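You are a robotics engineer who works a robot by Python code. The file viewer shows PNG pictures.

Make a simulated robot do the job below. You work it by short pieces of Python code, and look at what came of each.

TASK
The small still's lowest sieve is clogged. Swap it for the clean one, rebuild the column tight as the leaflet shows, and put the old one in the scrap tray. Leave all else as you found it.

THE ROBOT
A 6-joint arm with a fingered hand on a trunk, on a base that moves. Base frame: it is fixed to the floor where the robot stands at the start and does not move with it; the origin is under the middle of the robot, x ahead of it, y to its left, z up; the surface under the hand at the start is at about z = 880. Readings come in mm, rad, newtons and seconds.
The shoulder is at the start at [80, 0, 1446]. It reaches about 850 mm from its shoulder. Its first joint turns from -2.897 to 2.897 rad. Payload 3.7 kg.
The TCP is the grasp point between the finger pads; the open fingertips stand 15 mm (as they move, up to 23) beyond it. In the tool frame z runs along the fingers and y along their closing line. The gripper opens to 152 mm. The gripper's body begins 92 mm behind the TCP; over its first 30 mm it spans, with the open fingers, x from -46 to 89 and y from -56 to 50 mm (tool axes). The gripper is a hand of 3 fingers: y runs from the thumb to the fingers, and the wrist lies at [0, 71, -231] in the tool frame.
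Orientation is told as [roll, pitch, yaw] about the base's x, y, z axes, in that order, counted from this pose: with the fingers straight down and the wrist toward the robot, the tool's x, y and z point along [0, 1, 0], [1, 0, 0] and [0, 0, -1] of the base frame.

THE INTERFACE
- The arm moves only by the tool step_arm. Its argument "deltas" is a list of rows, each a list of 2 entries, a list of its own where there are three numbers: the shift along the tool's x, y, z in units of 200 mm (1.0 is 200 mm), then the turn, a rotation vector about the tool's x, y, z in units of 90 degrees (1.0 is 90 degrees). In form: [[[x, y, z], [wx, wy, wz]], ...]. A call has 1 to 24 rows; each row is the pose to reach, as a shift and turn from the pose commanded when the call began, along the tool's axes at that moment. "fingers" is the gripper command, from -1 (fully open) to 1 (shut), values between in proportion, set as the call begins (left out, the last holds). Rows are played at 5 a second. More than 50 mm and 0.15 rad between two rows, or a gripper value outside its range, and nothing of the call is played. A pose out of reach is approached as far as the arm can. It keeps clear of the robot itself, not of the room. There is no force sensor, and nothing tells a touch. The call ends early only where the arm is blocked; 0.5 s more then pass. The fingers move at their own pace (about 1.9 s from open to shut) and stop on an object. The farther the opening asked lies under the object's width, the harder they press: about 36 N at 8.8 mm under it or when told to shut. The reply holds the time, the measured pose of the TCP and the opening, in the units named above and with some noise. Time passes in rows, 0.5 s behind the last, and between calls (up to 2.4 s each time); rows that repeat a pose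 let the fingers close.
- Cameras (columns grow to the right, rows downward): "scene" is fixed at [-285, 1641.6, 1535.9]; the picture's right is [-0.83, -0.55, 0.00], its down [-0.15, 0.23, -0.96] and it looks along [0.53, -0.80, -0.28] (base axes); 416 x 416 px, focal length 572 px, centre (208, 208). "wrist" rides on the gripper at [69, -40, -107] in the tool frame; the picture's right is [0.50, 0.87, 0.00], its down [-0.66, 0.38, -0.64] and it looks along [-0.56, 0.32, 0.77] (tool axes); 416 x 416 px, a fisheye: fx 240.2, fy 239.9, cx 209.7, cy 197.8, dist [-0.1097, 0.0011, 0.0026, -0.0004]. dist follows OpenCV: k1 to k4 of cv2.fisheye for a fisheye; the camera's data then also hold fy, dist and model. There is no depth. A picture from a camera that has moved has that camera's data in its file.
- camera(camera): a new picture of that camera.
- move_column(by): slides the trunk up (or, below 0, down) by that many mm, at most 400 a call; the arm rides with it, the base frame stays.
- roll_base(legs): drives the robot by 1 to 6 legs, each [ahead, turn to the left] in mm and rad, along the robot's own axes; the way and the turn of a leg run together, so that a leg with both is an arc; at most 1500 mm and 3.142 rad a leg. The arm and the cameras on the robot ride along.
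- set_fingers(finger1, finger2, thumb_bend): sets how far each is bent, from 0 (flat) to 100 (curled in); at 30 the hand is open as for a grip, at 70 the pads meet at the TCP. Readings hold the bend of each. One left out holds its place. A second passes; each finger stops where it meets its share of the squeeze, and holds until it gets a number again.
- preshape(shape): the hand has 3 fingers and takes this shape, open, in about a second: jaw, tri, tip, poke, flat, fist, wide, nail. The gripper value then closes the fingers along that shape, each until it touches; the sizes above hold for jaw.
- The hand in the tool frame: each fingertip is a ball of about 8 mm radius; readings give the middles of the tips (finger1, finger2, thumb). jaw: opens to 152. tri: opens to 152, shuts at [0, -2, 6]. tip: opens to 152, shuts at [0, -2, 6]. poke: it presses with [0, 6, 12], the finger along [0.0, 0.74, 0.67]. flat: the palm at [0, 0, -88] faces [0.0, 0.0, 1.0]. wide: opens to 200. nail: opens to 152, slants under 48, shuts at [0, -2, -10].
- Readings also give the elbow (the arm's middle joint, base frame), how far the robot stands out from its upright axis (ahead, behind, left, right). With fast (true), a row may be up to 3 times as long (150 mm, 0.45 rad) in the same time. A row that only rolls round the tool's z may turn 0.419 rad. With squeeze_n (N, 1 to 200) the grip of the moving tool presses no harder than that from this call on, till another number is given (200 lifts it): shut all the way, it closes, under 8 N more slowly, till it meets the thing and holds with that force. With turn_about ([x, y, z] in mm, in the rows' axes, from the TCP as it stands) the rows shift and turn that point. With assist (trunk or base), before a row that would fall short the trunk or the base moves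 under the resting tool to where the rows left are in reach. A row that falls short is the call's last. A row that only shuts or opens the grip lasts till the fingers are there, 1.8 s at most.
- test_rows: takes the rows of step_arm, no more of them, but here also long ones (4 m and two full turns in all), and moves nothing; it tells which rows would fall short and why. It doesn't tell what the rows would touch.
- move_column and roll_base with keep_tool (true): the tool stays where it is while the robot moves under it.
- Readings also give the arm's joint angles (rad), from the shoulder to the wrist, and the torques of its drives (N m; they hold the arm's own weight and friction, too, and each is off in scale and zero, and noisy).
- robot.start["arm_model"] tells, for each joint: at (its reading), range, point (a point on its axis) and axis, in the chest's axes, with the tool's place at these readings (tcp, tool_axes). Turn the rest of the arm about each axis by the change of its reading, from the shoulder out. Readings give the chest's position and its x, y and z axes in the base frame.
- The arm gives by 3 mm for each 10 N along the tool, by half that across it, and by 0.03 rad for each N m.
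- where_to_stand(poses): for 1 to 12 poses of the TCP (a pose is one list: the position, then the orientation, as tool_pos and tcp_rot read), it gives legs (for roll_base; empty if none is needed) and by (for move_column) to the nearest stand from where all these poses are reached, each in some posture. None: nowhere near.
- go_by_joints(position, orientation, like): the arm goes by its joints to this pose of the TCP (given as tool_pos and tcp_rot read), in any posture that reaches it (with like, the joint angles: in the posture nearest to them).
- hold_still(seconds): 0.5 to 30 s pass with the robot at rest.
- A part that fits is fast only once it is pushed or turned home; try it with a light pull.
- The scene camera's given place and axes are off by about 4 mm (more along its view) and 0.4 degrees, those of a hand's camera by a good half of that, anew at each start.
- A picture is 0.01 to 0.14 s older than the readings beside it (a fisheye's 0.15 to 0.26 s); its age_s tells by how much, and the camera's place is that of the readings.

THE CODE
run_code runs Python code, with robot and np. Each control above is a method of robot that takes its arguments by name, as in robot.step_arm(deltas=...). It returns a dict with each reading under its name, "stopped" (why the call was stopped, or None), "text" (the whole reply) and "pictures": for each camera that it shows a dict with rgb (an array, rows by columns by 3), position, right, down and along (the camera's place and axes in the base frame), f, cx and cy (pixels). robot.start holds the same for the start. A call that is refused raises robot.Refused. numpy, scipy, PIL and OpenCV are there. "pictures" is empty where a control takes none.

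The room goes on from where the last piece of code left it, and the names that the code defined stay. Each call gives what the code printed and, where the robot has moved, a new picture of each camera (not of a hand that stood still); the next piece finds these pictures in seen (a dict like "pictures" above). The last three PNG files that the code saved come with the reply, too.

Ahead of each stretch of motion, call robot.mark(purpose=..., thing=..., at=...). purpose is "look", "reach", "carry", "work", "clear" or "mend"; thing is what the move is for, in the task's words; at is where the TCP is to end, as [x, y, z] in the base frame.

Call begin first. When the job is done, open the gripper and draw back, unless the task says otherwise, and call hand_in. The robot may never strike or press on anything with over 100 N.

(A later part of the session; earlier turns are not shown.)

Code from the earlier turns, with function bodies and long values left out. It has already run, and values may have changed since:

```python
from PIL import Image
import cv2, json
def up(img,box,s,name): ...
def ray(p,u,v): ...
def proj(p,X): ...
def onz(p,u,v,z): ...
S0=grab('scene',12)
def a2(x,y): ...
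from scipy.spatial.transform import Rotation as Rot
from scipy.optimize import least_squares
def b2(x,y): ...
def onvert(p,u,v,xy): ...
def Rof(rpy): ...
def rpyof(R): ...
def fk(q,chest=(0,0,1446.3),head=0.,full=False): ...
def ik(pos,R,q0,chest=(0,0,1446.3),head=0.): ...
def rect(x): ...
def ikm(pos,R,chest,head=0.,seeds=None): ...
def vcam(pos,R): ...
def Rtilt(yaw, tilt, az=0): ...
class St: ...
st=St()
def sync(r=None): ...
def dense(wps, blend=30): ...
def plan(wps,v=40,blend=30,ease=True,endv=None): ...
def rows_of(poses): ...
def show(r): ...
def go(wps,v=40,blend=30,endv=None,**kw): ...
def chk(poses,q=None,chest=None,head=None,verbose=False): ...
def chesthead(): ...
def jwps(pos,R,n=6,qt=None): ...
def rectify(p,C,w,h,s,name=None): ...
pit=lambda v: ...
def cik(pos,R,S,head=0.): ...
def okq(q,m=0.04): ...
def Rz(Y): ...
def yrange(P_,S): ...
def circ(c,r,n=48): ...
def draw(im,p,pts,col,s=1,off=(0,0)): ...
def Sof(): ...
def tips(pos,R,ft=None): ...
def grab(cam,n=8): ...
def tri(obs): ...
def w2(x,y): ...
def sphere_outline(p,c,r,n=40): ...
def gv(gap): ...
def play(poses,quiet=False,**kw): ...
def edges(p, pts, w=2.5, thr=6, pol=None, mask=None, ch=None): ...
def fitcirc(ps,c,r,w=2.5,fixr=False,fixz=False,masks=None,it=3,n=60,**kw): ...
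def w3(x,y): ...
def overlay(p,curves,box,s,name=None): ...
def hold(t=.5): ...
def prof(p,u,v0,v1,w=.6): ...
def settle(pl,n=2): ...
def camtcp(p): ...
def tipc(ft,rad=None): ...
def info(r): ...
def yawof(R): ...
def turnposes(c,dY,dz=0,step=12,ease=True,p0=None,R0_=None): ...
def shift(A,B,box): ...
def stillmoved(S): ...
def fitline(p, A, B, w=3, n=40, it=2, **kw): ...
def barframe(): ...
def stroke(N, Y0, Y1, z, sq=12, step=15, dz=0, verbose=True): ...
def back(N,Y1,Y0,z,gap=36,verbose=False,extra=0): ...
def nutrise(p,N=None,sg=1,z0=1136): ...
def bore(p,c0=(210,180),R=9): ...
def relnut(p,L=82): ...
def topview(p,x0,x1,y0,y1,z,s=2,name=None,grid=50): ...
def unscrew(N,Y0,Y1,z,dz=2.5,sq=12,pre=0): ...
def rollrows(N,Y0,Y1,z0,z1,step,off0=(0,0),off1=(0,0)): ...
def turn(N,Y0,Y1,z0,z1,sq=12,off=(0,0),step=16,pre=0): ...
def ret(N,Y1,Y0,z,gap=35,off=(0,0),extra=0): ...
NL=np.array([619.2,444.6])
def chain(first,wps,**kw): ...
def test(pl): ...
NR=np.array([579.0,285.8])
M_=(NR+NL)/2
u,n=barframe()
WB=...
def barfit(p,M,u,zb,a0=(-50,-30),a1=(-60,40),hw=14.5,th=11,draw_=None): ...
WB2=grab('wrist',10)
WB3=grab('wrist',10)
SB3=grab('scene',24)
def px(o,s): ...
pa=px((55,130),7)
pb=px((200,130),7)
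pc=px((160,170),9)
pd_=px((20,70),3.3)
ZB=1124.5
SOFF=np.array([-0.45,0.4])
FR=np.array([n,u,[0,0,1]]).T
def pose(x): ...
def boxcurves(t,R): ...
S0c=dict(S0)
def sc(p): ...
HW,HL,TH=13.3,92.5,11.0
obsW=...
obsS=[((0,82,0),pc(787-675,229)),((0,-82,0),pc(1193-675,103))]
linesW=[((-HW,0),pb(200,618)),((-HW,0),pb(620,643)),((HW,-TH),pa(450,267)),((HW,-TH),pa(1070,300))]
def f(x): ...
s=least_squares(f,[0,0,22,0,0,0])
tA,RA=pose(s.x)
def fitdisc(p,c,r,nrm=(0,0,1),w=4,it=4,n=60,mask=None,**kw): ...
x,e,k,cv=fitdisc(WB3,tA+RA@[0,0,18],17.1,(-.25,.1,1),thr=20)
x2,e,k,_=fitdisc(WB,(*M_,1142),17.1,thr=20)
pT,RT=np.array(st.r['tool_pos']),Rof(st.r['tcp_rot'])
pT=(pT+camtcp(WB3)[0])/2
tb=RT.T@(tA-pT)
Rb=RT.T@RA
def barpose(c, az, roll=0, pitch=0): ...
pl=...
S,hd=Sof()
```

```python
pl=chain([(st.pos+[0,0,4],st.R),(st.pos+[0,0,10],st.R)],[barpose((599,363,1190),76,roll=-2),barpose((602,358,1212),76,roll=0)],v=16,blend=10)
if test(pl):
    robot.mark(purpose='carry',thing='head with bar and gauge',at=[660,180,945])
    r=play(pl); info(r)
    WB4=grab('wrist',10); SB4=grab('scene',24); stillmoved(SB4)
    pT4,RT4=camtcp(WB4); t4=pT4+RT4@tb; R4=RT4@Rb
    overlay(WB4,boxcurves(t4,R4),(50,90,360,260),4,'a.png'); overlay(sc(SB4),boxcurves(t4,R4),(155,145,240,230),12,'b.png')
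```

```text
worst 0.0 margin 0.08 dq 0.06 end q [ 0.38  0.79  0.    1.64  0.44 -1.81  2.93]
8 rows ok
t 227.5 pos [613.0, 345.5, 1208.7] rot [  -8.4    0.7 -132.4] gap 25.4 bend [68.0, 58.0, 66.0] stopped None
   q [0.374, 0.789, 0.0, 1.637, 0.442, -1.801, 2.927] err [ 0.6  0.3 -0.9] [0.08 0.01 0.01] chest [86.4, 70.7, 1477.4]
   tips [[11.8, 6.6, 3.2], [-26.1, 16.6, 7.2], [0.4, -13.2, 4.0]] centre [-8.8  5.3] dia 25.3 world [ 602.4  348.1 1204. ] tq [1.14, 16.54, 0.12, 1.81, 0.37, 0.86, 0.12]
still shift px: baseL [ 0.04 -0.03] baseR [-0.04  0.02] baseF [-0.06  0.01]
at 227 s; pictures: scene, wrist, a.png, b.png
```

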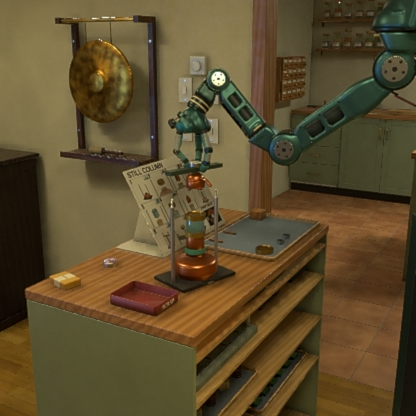

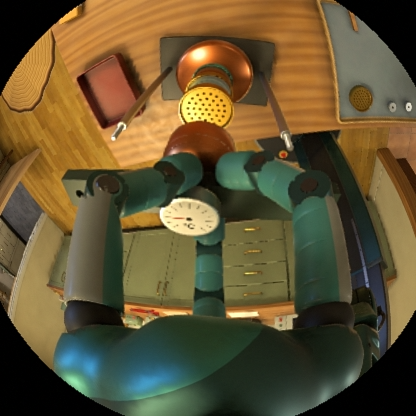

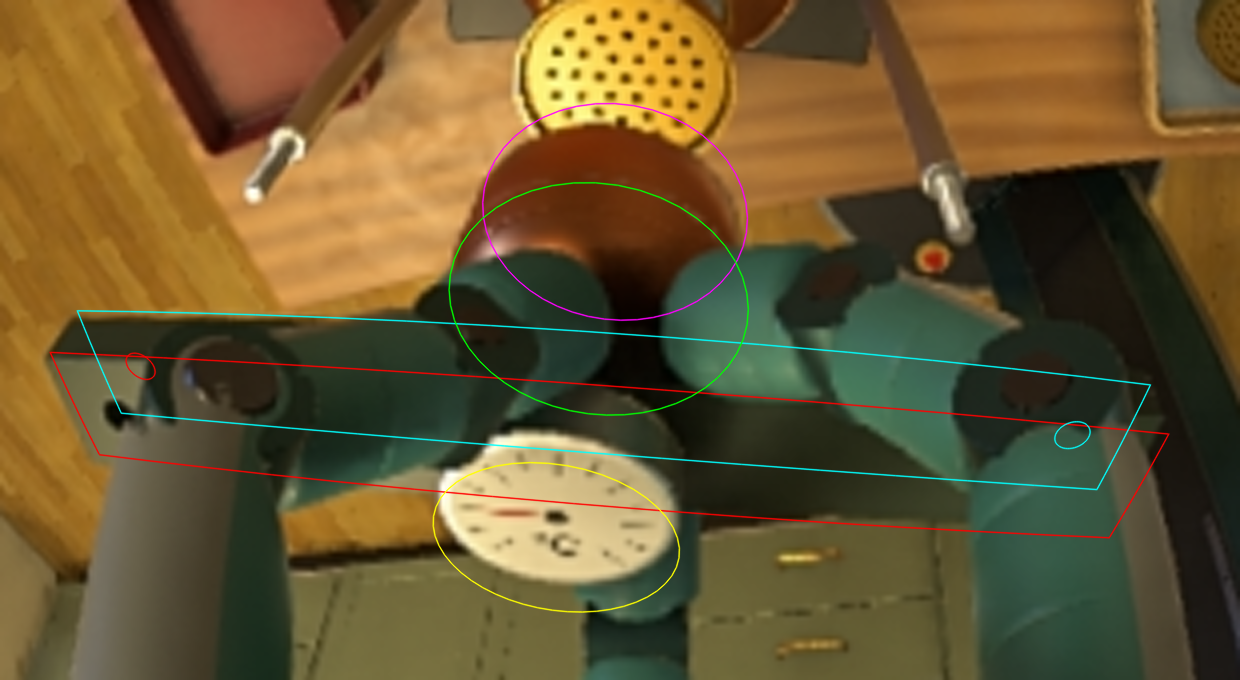

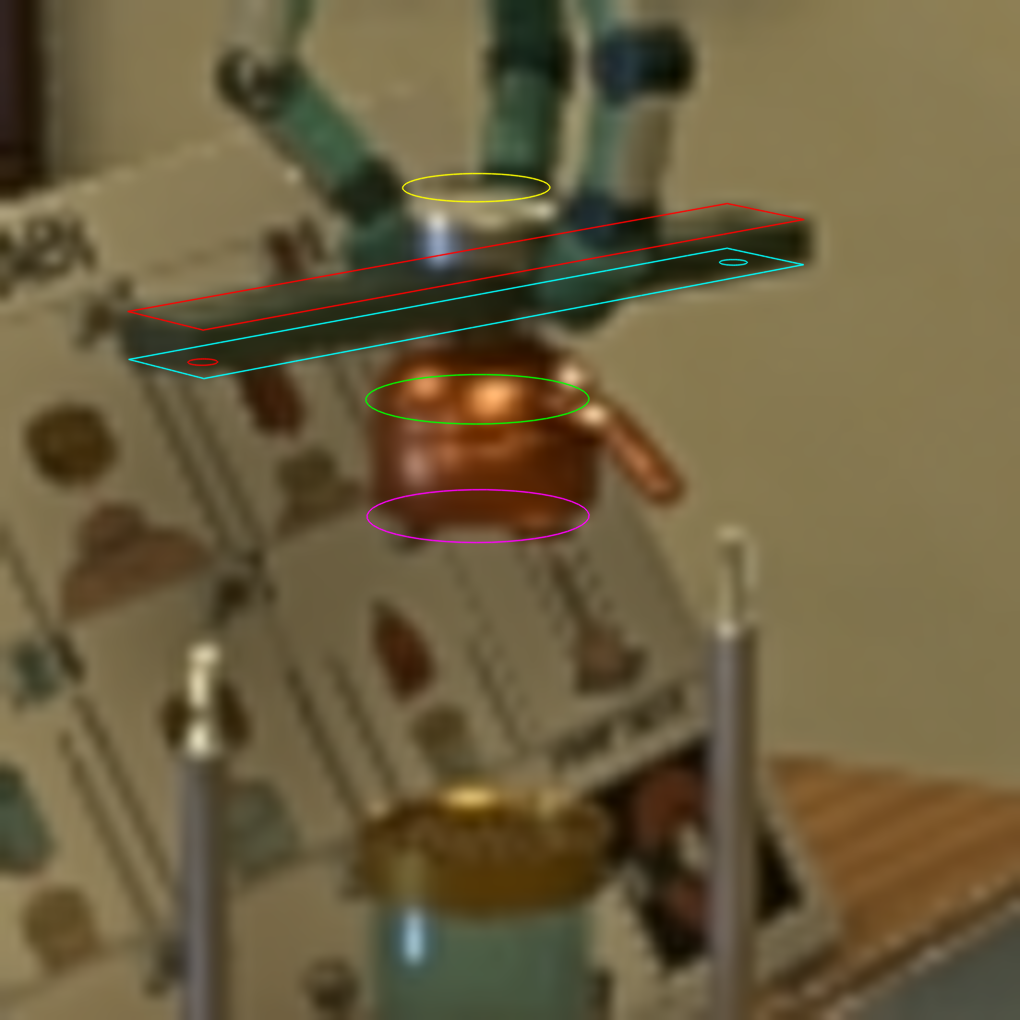

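```python
U=np.array([648.,198.]); AZU=58
pl=plan([barpose((640,250,1212),65),barpose((*U,1160),AZU),barpose((*U,946),AZU)],v=30,blend=45,endv=(10,8))
if test(pl):
    robot.mark(purpose='carry',thing='head with bar and gauge',at=barpose((*U,935),AZU)[0].tolist())
    r=play(pl); info(r)
    WB5=grab('wrist',10); SB5=grab('scene',24)
    pT4,RT4=camtcp(WB5); t4=pT4+RT4@tb; R4=RT4@Rb; print(t4)
    overlay(WB5,boxcurves(t4,R4),(50,60,360,260),4,'a.png'); overlay(sc(SB5),boxcurves(t4,R4),(165,195,250,280),12,'b.png')
```

```text
worst 0.0 margin 0.07 dq 0.09 end q [ 0.7   0.51  0.    1.1   0.5  -1.07  2.54]
17 rows ok
t 231.5 pos [654.6, 184.2, 943.3] rot [  -8.4    0.5 -150.3] gap 26.5 bend [69.0, 58.0, 66.0] stopped None
   q [0.705, 0.51, 0.0, 1.093, 0.508, -1.068, 2.538] err [ 0.6  1.6 -0.3] [-0.08  0.16  0.02] chest [86.6, 70.4, 1477.4]
   tips [[11.8, 6.6, 3.2], [-26.1, 16.6, 7.2], [0.3, -13.1, 4.5]] centre [-8.8  5.4] dia 25.2 world [645.2 189.9 938.6] tq [0.96, 14.57, 0.36, 2.53, 0.69, 0.52, 0.28]
[648.703 197.259 944.211]
at 232 s; pictures: scene, wrist, a.png, b.png
```

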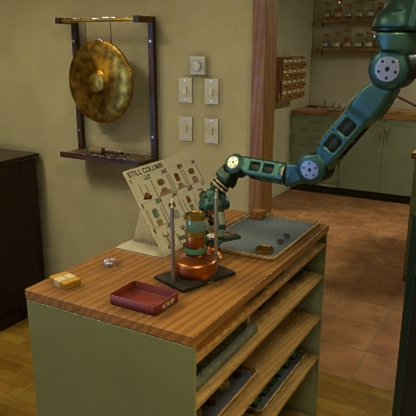

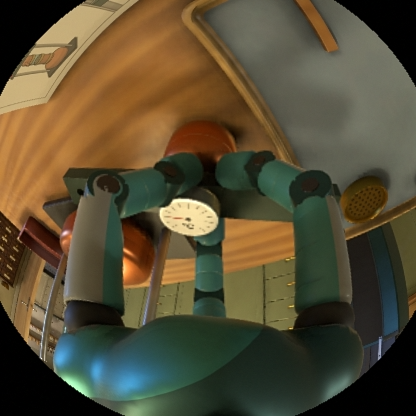

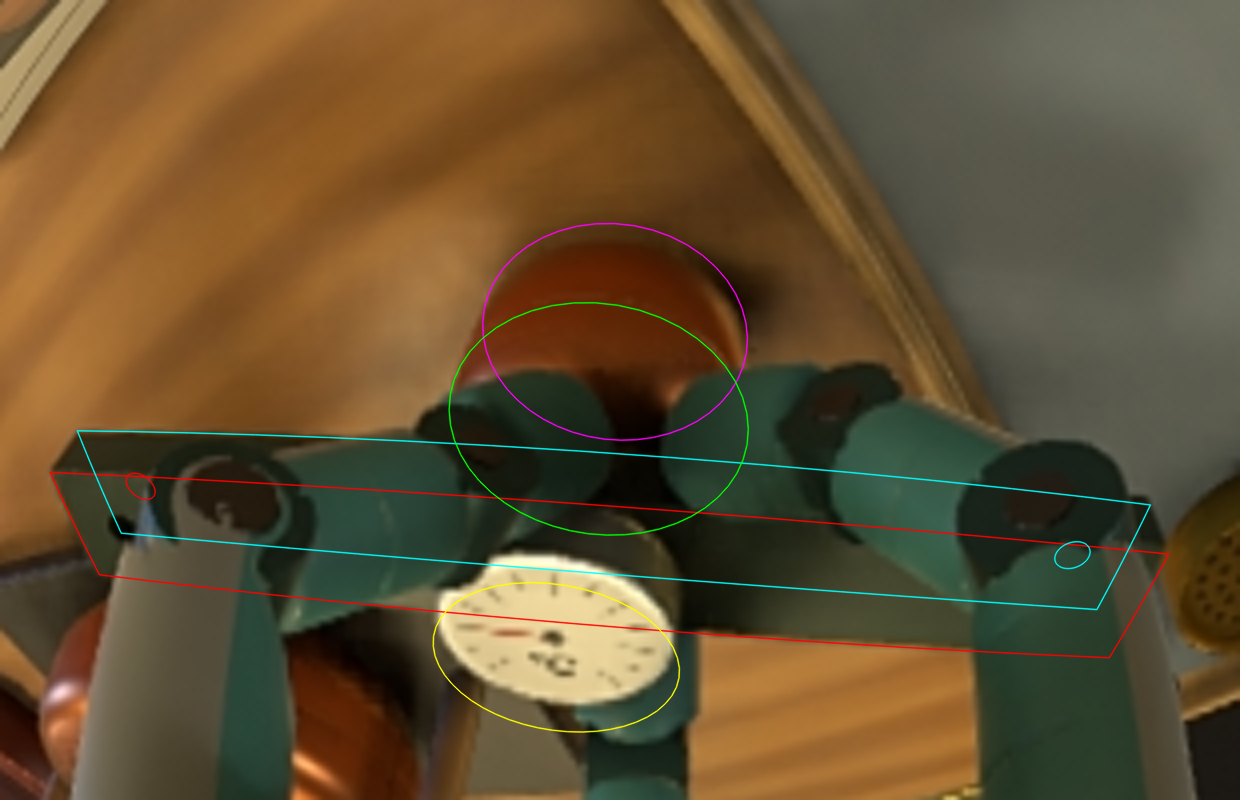

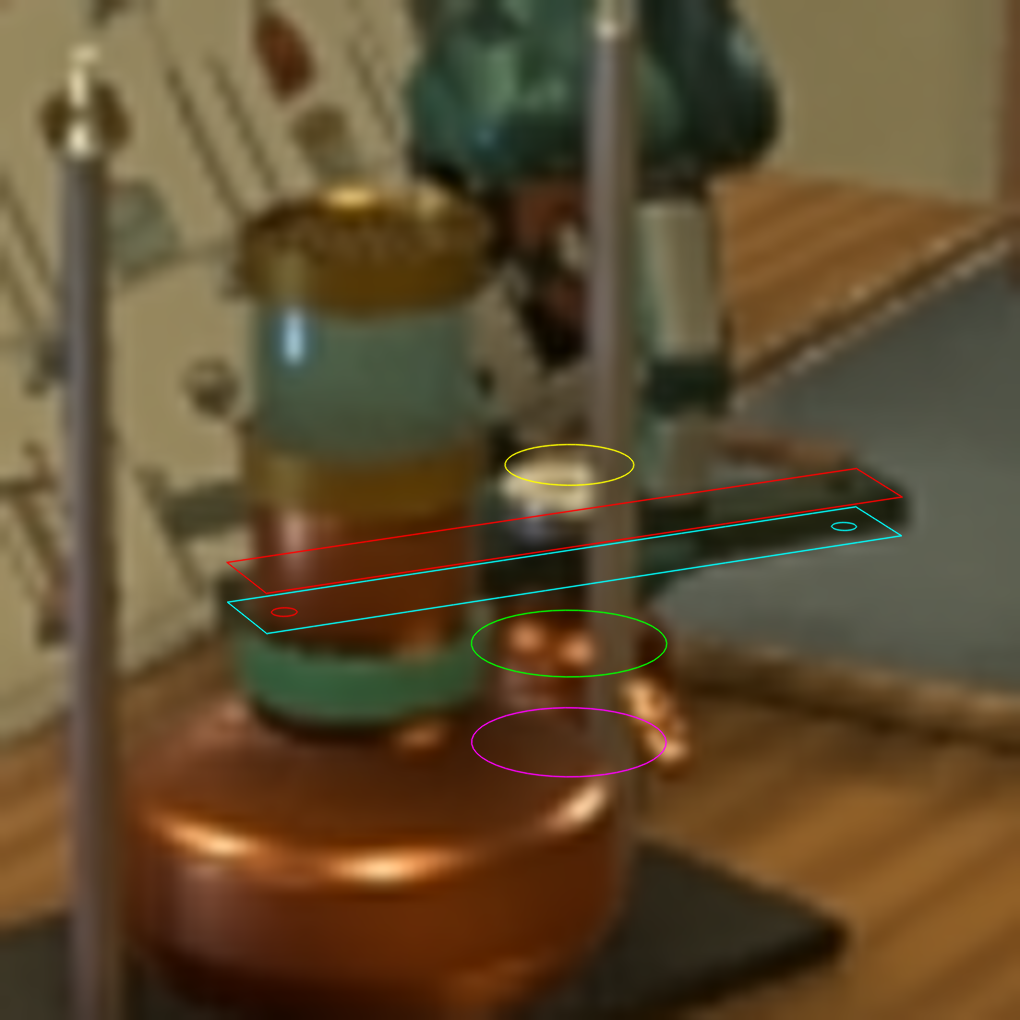

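```python
r=play([barpose((*U,z),AZU) for z in (943,940,937.5,935.5,934.5)]); info(r)
WB6=grab('wrist',10); SB6=grab('scene',24)
pT4,RT4=camtcp(WB6); t4=pT4+RT4@tb; R4=RT4@Rb; print(t4)
overlay(WB6,boxcurves(t4,R4),(50,60,360,260),4,'a.png'); overlay(sc(SB6),boxcurves(t4,R4)[:2],(190,220,250,270),16,'b.png')
```

```text
t 233.0 pos [653.3, 182.6, 933.0] rot [  -8.5    0.6 -150.3] gap 26.8 bend [70.0, 57.0, 66.0] stopped None
   q [0.705, 0.515, 0.0, 1.038, 0.522, -1.028, 2.512] err [-0.7  0.   0.9] [0.07 0.12 0.02] chest [86.0, 70.2, 1477.4]
   tips [[9.6, 5.8, 1.9], [-28.5, 16.3, 7.0], [-0.2, -11.6, 3.1]] centre [-10.9   5.9] dia 25.0 world [642.5 189.8 928.6] tq [0.75, 12.75, 0.33, 2.08, 0.57, 0.53, 0.03]
[648.939 198.646 933.631]
at 233 s; pictures: scene, wrist, a.png, b.png
```

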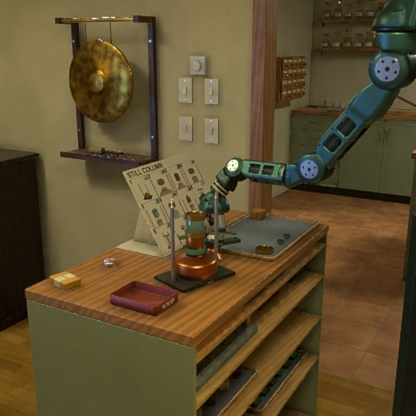

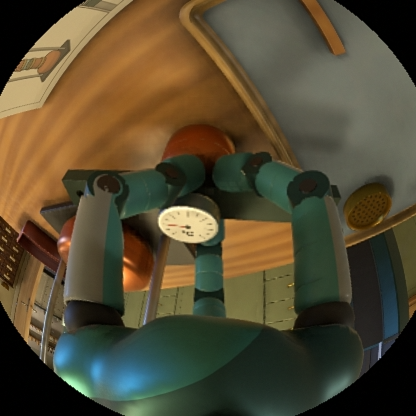

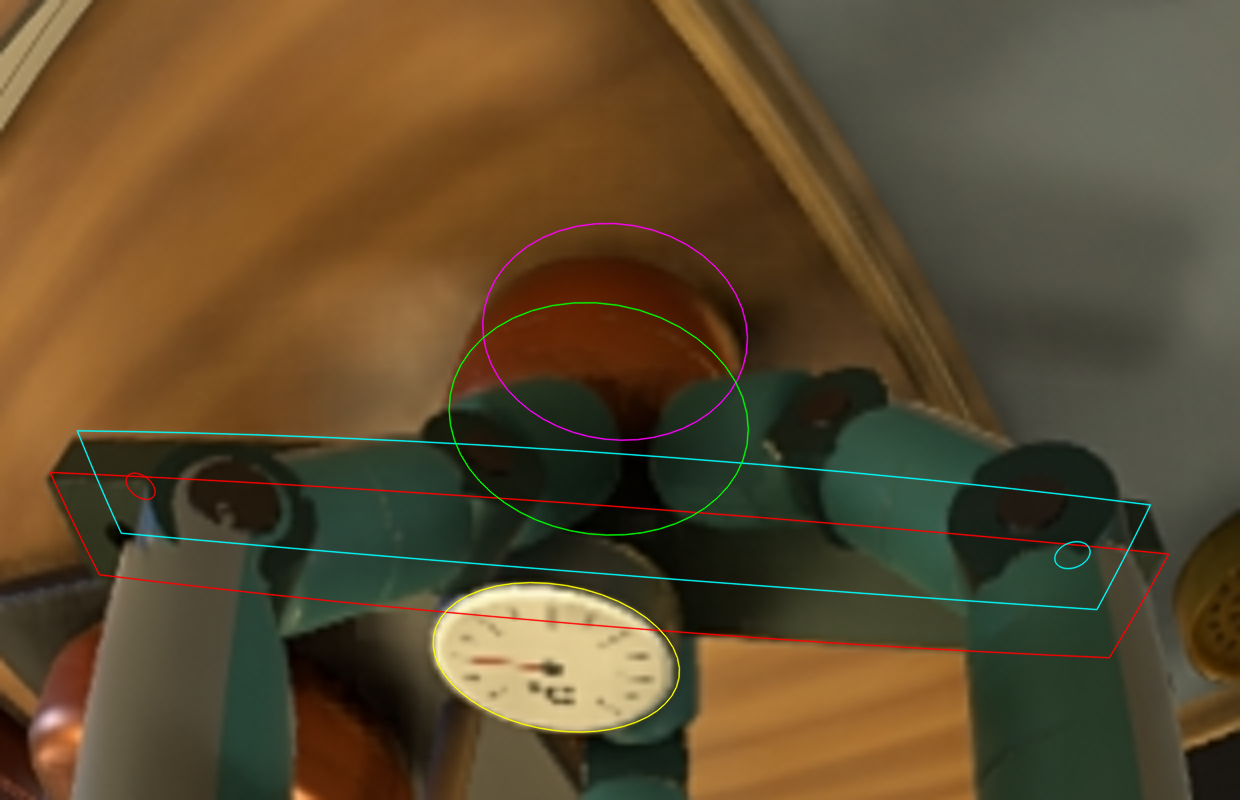

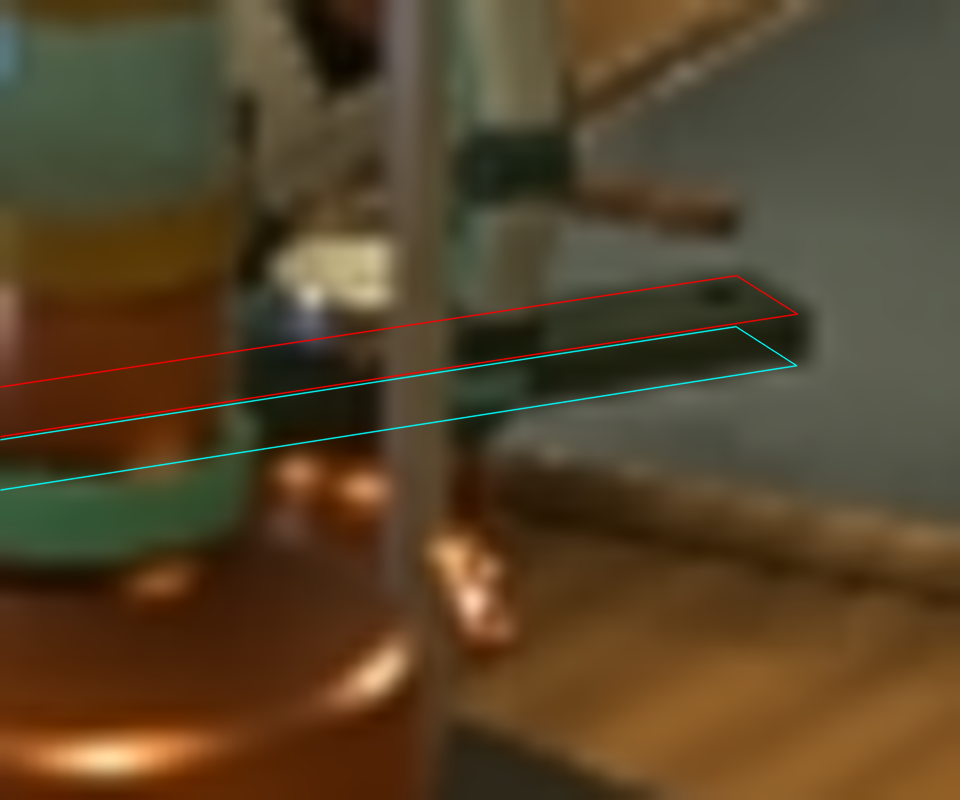

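```python
robot.mark(purpose='clear',thing='head with bar and gauge',at=(st.pos+[0,0,50]).tolist())
p=st.pos.copy(); Rr=st.R.copy()
r=play([(p,Rr),(p,Rr),(p+[0,0,6],Rr),(p+[-1,0,20],Rr),(p+[-2,0,40],Rr),(p+[-2,0,55],Rr)],fingers=gv(90))
WU=grab('wrist',10); SU=grab('scene',24)
up(WU['rgb'],(50,40,360,260),4,'a.png'); up(SU['rgb'],(180,215,250,275),15,'b.png')
```

```text
t 235.2 pos [652.0, 182.3, 986.3] rot [  -8.5    0.6 -150.3] gap 89.9 bend [46.0, 46.0, 46.0] stopped None
   q [0.705, 0.501, 0.0, 1.274, 0.473, -1.22, 2.628] err [ 0.  -0.3 -0.8] [0.07 0.12 0.02] chest [85.5, 72.5, 1476.8]
at 235 s; pictures: scene, wrist, a.png, b.png
```

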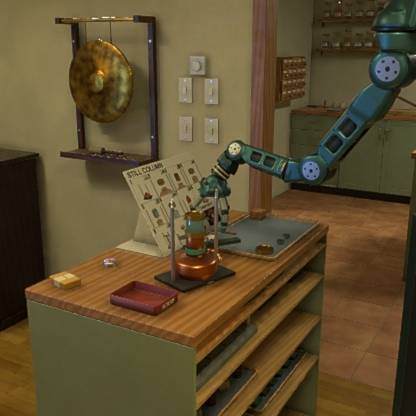

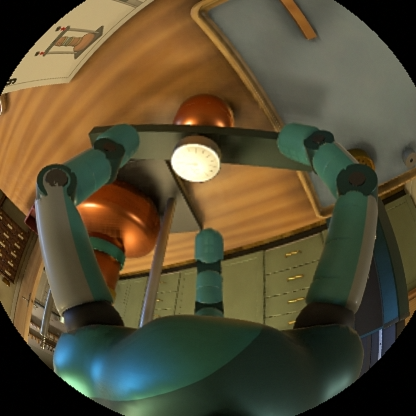

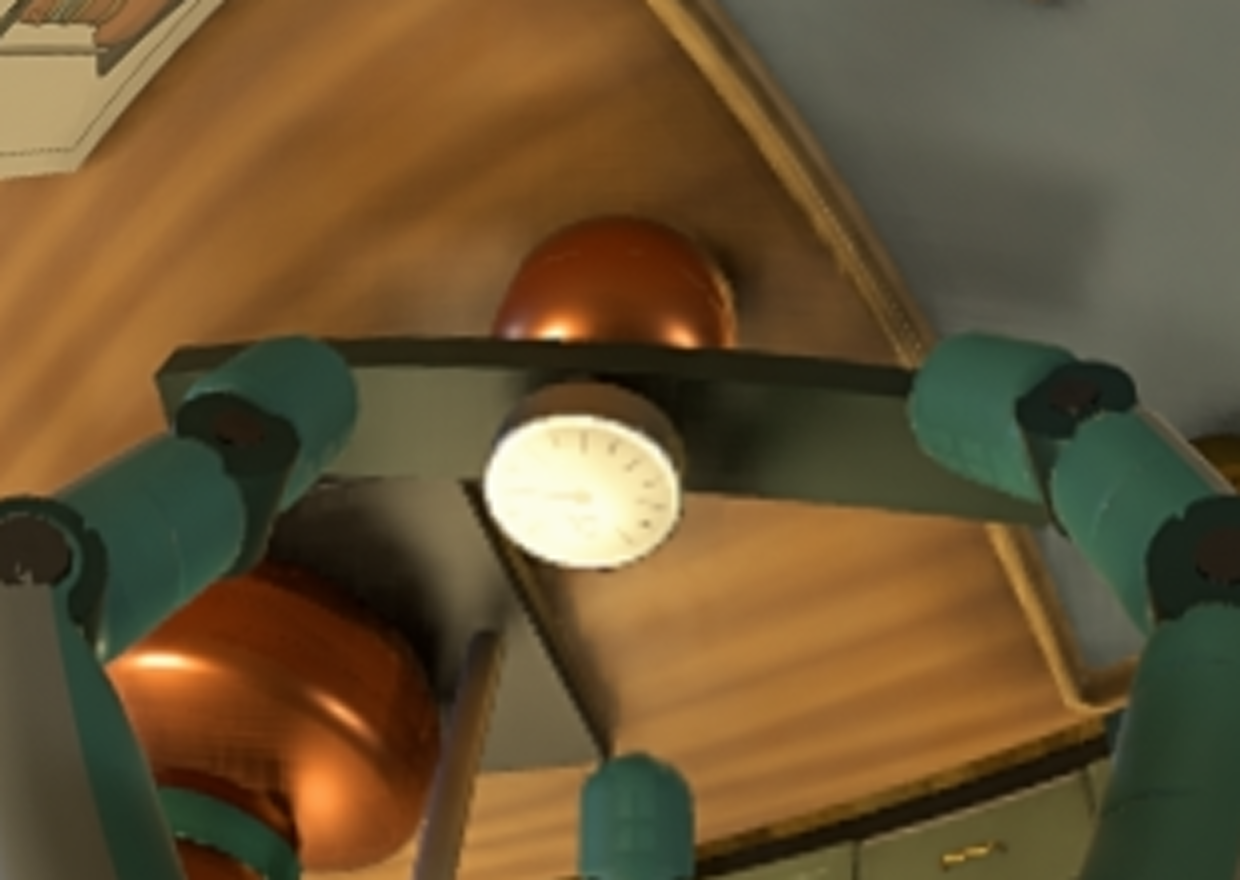

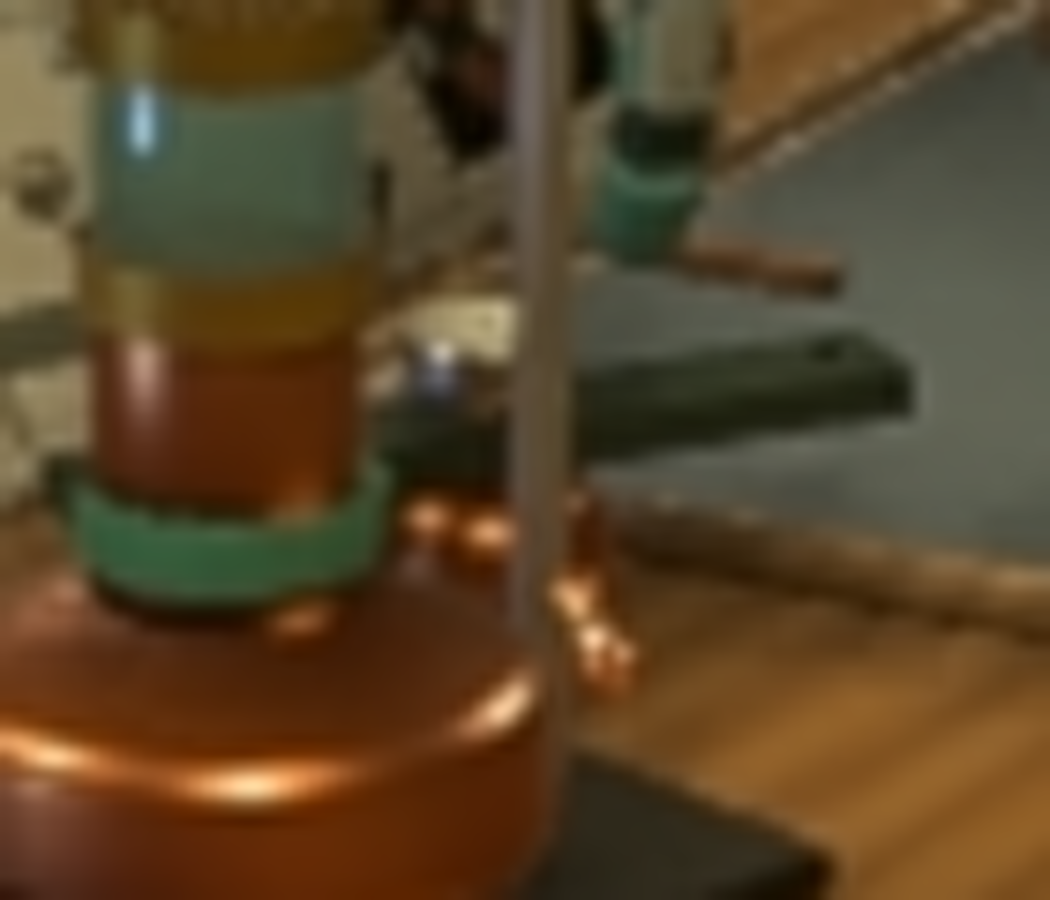

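```python
YC=-134.2
pl=plan([((645,205,1130),Rz(-146)),((625,290,1178),Rz(-140)),((*M_,1170),Rz(YC)),((*M_,1108),Rz(YC))],v=42,blend=35)
if test(pl):
    robot.mark(purpose='reach',thing='middle sieve with glass and top sieve',at=[*M_,1027])
    r=play(settle(pl,2),fingers=gv(76)); WC=grab('wrist',10); SC=grab('scene',24); print(camtcp(WC)[0])
    for z in (1072,1076,1080): print(fitcirc([WC],(599+(z-1076)*.55,365,z),30,fixz=True,w=2.5))
    overlay(WC,[circ((*M_,1076),30),circ((*M_,1062),30),circ((*M_,1026),30),circ((*M_,976),30)],(120,50,300,220),6,'a.png')
    overlay(sc(SC),[circ((*M_,z),30) for z in (1076,1062,1026,1012,976,962)],(165,165,230,265),10,'b.png')
```

```text
worst 0.0 margin 0.11 dq 0.11 end q [ 0.25  0.58  0.    1.64  0.23 -1.55  2.86]
12 rows ok
t 238.1 pos [600.0, 366.0, 1107.4] rot [   0.1    0.2 -134.3] gap 75.7 bend [50.0, 50.0, 50.0] stopped None
   q [0.244, 0.578, 0.0, 1.628, 0.22, -1.536, 2.861] err [ 0.9  0.8 -0.6] [ 0.08 -0.24 -0.1 ] chest [85.6, 72.9, 1476.8]
[ 601.168  367.012 1106.759]
(array([ 597.111,  365.837, 1072.   ,   29.316]), 0.24, 56)
(array([ 599.387,  365.328, 1076.   ,   28.483]), 0.24, 56)
(array([ 601.407,  365.733, 1080.   ,   28.324]), 0.14, 45)
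at 238 s; pictures: scene, wrist, a.png, b.png
```

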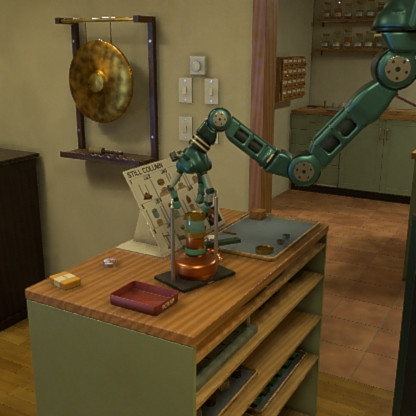

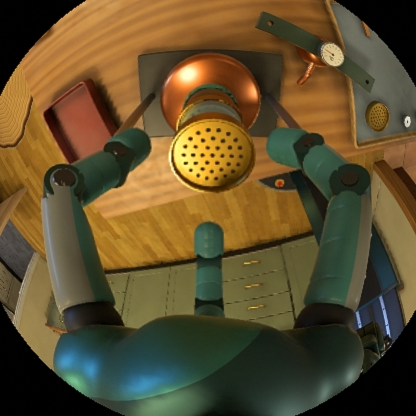

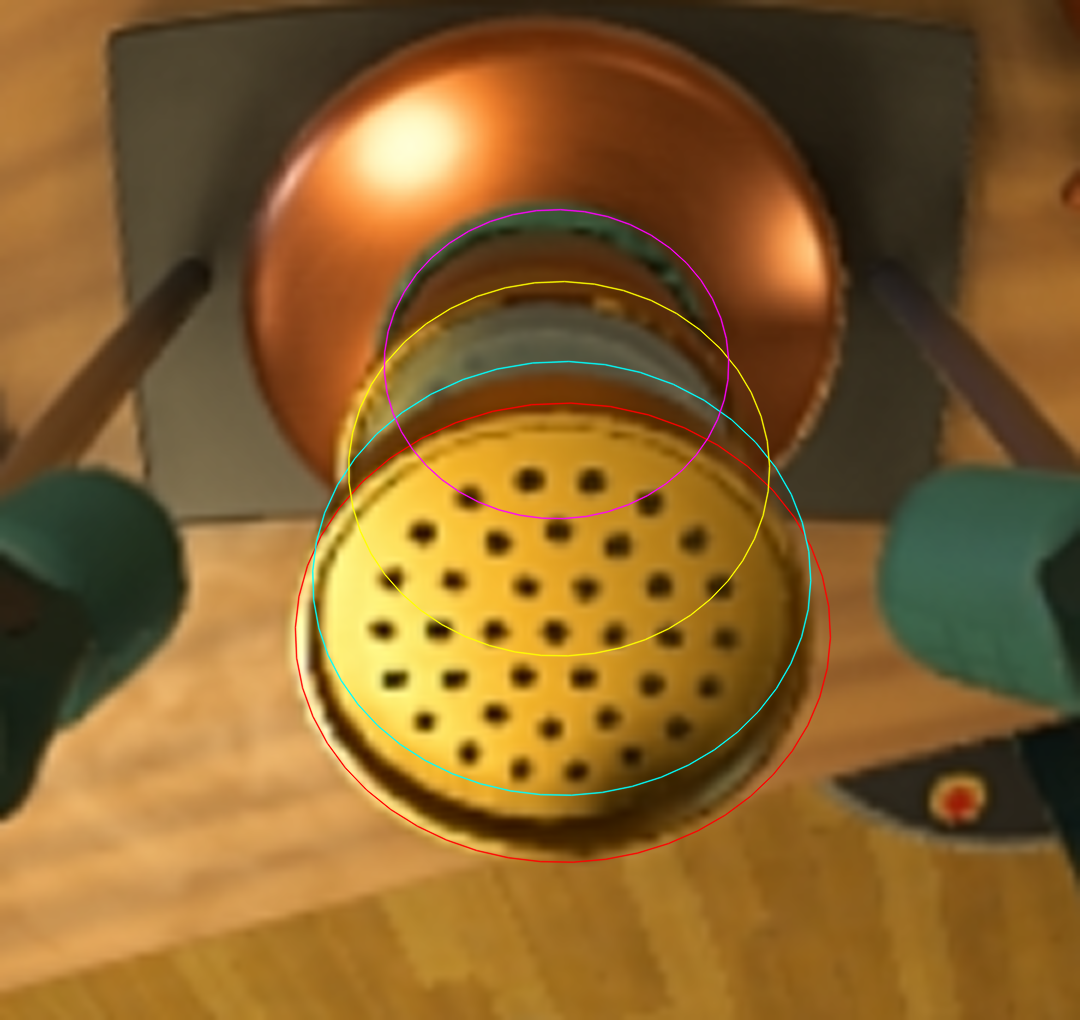

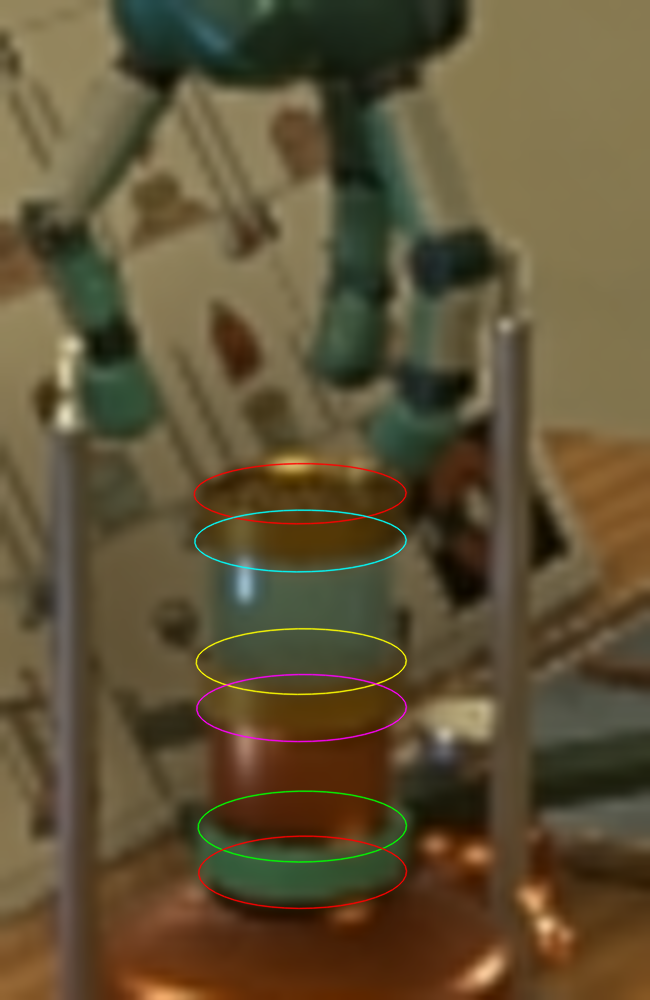

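```python
PC=M_+[-0.5,-0.4]
r=play(settle(plan([((*PC,1028.8),Rz(YC))],v=22,endv=(5,6)),0))
WC1=grab('wrist',8); SC1=grab('scene',16)
overlay(sc(SC1),[circ((*M_,z),29) for z in (1030,1015)],(160,150,235,265),9,'b.png'); up(WC1['rgb'],(90,70,330,290),4.5,'a.png')
```

```text
t 239.8 pos [597.6, 366.7, 1027.5] rot [   0.     0.1 -134.3] gap 75.7 bend [50.0, 50.0, 50.0] stopped None
   q [0.244, 0.483, 0.0, 1.475, 0.229, -1.295, 2.805] err [-1.   1.9 -1.3] [ 0.08 -0.08 -0.1 ] chest [85.7, 72.6, 1476.8]
at 240 s; pictures: scene, wrist, b.png, a.png
```

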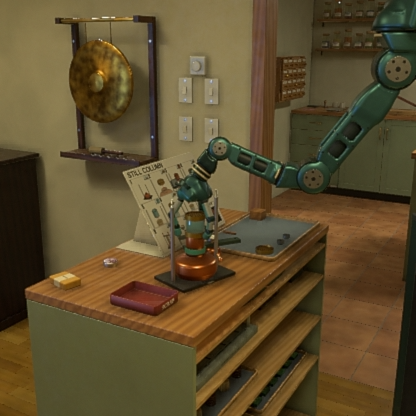

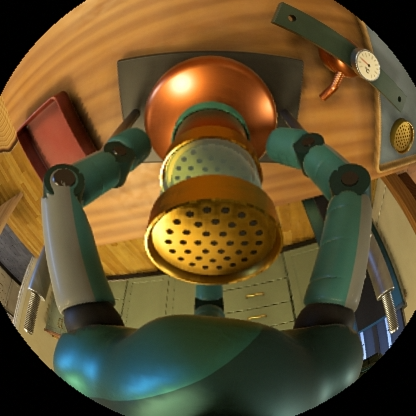

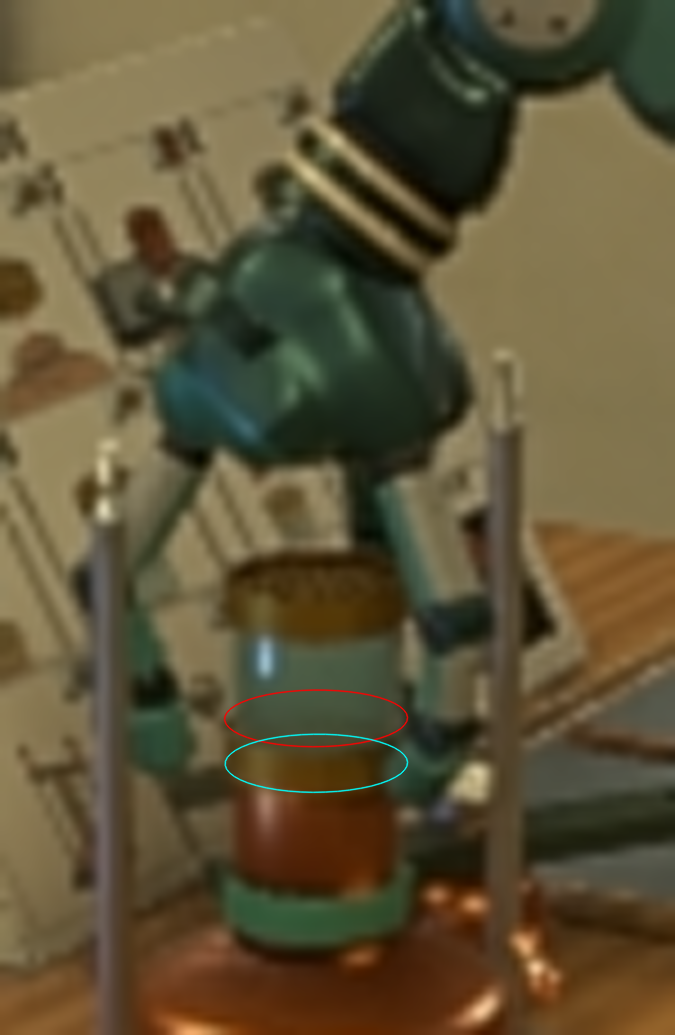

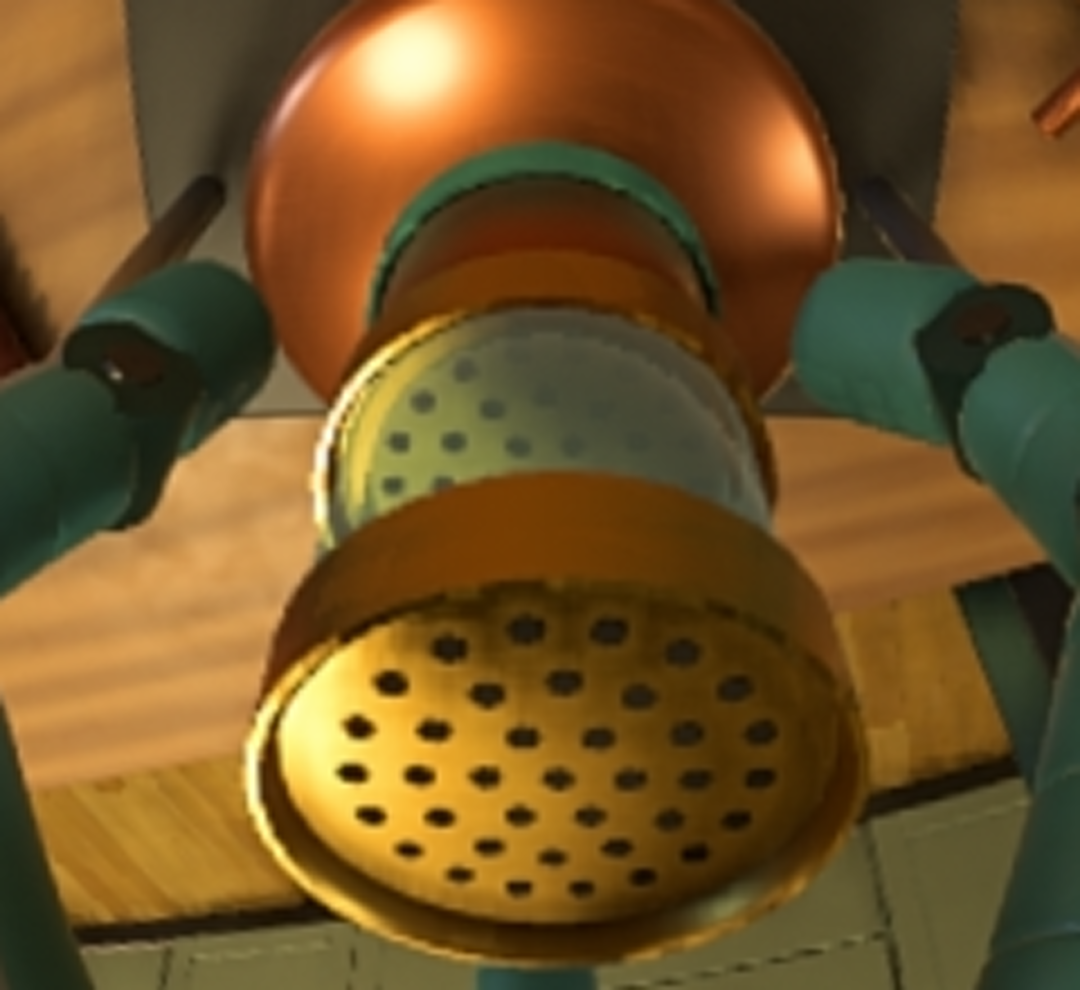

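```python
print(fitcirc([WC,WC1],(599.5,365.5,1077.5),29,w=3))
r=play([(np.r_[PC+[0.8,-1.4],1029.5],Rz(YC))]*3,fingers=1,squeeze_n=12); info(r)
WC2=grab('wrist',8); gA=dict(pos=np.array(r['tool_pos']),cmd=st.pos.copy())
robot.mark(purpose='carry',thing='middle sieve with glass and top sieve',at=[612,-75,899])
p=st.pos.copy()
r=play([(p+[0,0,dz],Rz(YC)) for dz in (1.5,4,8,13,18)]); info(r)
WC3=grab('wrist',8); SC3=grab('scene',16)
up(SC3['rgb'],(160,170,235,265),11,'b.png'); Image.fromarray(np.hstack([cv2.resize(W['rgb'][80:300,120:300],None,fx=3.6,fy=3.6,interpolation=cv2.INTER_CUBIC) for W in (WC2,WC3)])).save('a.png')
```

```text
(array([ 599.616,  365.138, 1076.568,   28.397]), 0.38, 86)
t 240.8 pos [598.9, 365.3, 1029.0] rot [   0.1    0.2 -134.3] gap 54.9 bend [55.0, 55.0, 56.0] stopped None
   q [0.248, 0.485, 0.0, 1.478, 0.232, -1.299, 2.803] err [-0.5  1.9 -0.5] [ 0.08 -0.24 -0.1 ] chest [85.7, 72.8, 1476.8]
   tips [[32.1, 17.8, 6.4], [-32.2, 19.9, 6.0], [0.2, -35.8, 7.3]] centre [-0.6  1. ] dia 57.6 world [ 597.8  365.  1023. ] tq [1.11, 12.8, 0.61, 1.71, 0.0, 0.47, 0.09]
t 242.2 pos [599.1, 364.2, 1047.0] rot [   0.1    0.2 -134.3] gap 54.4 bend [56.0, 56.0, 56.0] stopped None
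   q [0.25, 0.499, 0.0, 1.522, 0.229, -1.356, 2.815] err [-0.3  0.8 -0.5] [ 0.08 -0.24 -0.1 ] chest [85.9, 72.8, 1476.8]
   tips [[29.9, 17.4, 6.6], [-31.0, 18.3, 6.1], [0.6, -35.2, 6.1]] centre [-0.8  0. ] dia 54.6 world [ 598.5  364.7 1041. ] tq [0.87, 14.77, 0.1, 1.9, 0.21, 0.74, 0.05]
at 242 s; pictures: scene, wrist, b.png, a.png
```

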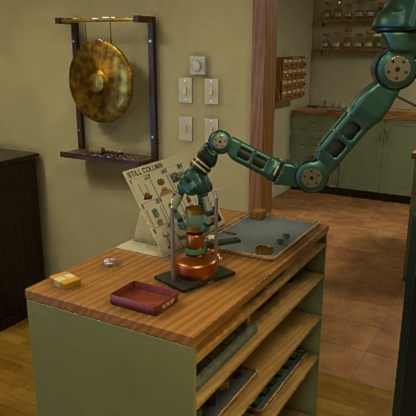

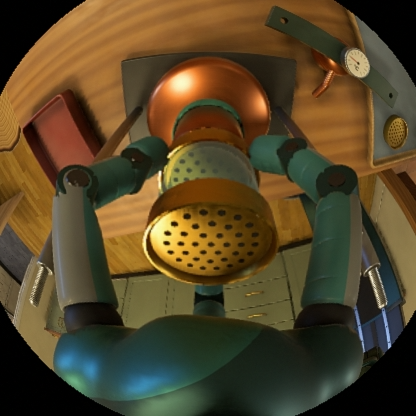

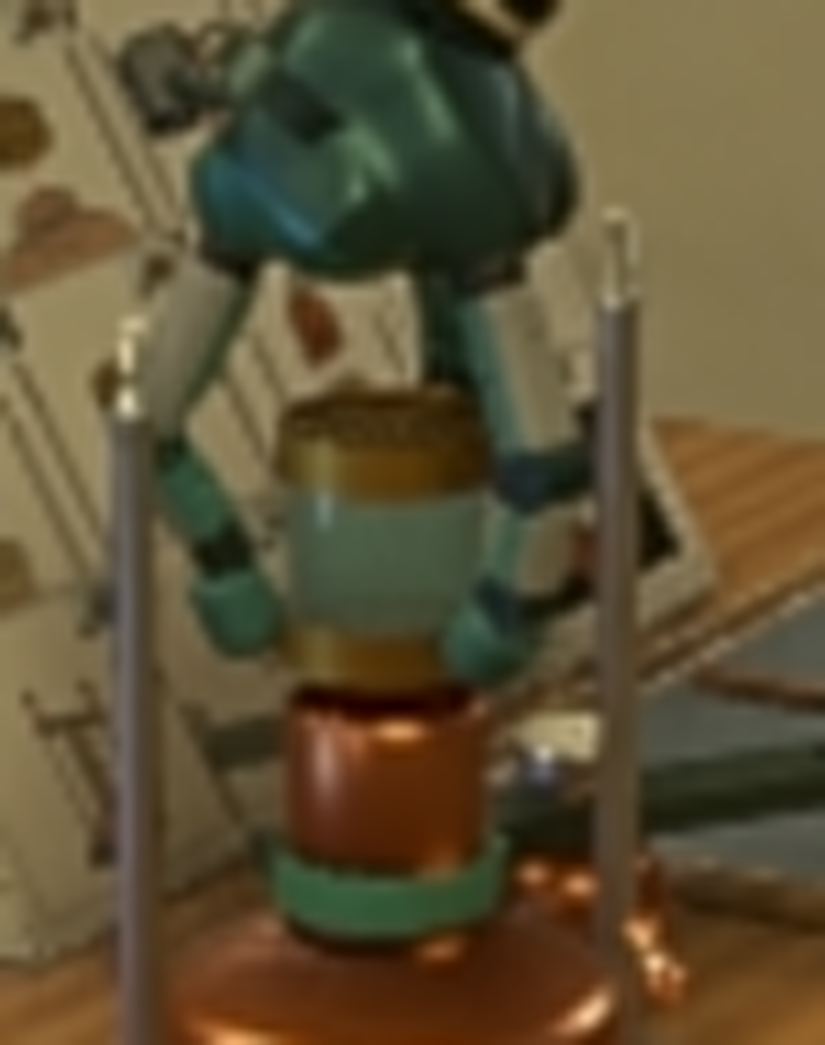

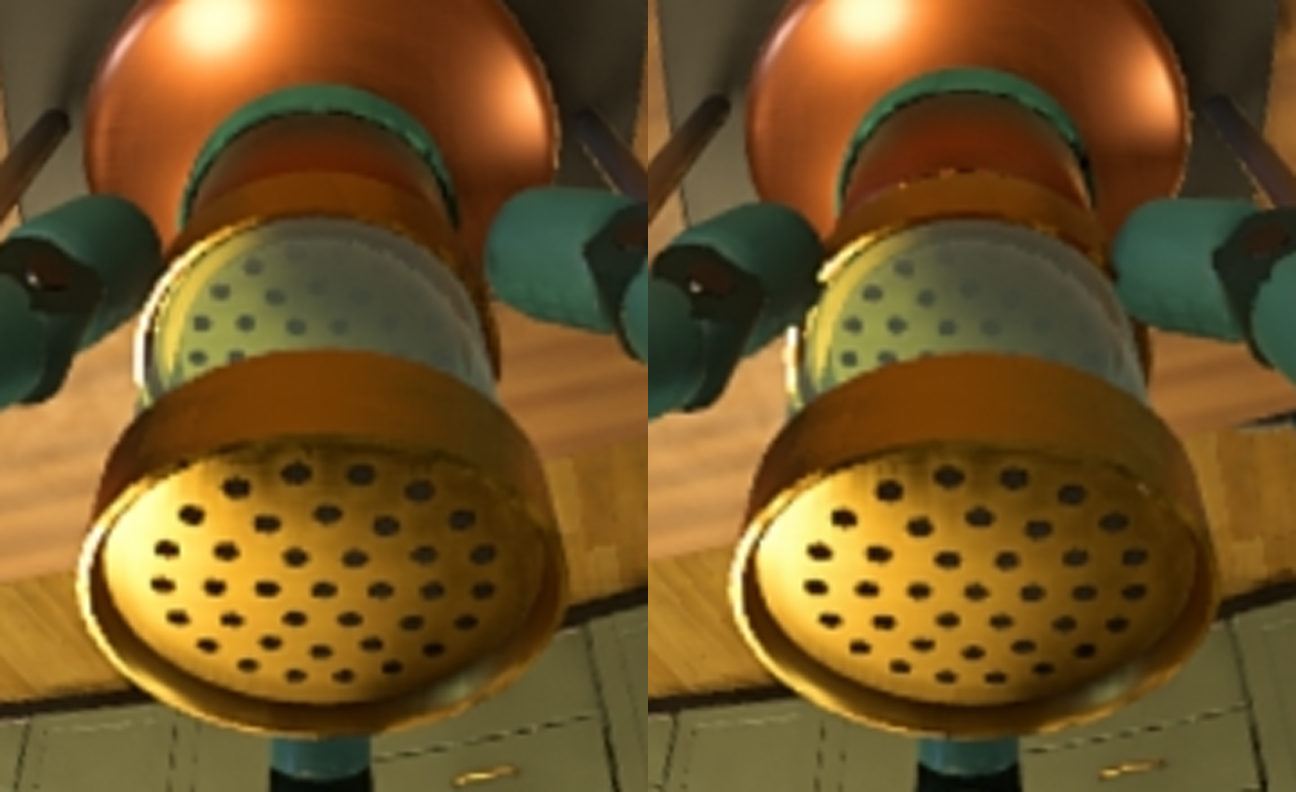

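```python
A_=np.array([612.,-75.]); YA=-148
pl=plan([((*M_,1170),Rz(YC)),((612,230,1170),Rz(-138)),((612,-60,1000),Rz(-147)),((*A_,940),Rz(YA)),((*A_,898.3),Rz(YA))],v=38,blend=40,endv=(8,4))
if test(pl):
    r=play(pl); info(r); WA=grab('wrist',8); SA=grab('scene',16)
    up(SA['rgb'],(215,185,310,265),11,'b.png')
```

```text
worst 0.0 margin 0.12 dq 0.16 end q [ 1.22  0.59  0.    0.8   0.68 -1.12  1.83]
23 rows ok
t 247.3 pos [614.4, -74.7, 901.4] rot [   0.2    0.  -147.8] gap 54.5 bend [56.0, 56.0, 56.0] stopped None
   q [1.216, 0.585, 0.0, 0.806, 0.681, -1.121, 1.834] err [2.4 0.3 3.1] [-0.15 -0.09  0.18] chest [85.0, 72.8, 1476.9]
   tips [[29.9, 17.4, 6.6], [-31.0, 18.3, 6.1], [-0.2, -33.2, 5.4]] centre [-0.8  1.4] dia 53.2 world [612.8 -74.8 895.4] tq [1.3, 11.01, 0.18, 1.43, 0.07, 0.26, -0.15]
at 247 s; pictures: scene, wrist, b.png
```

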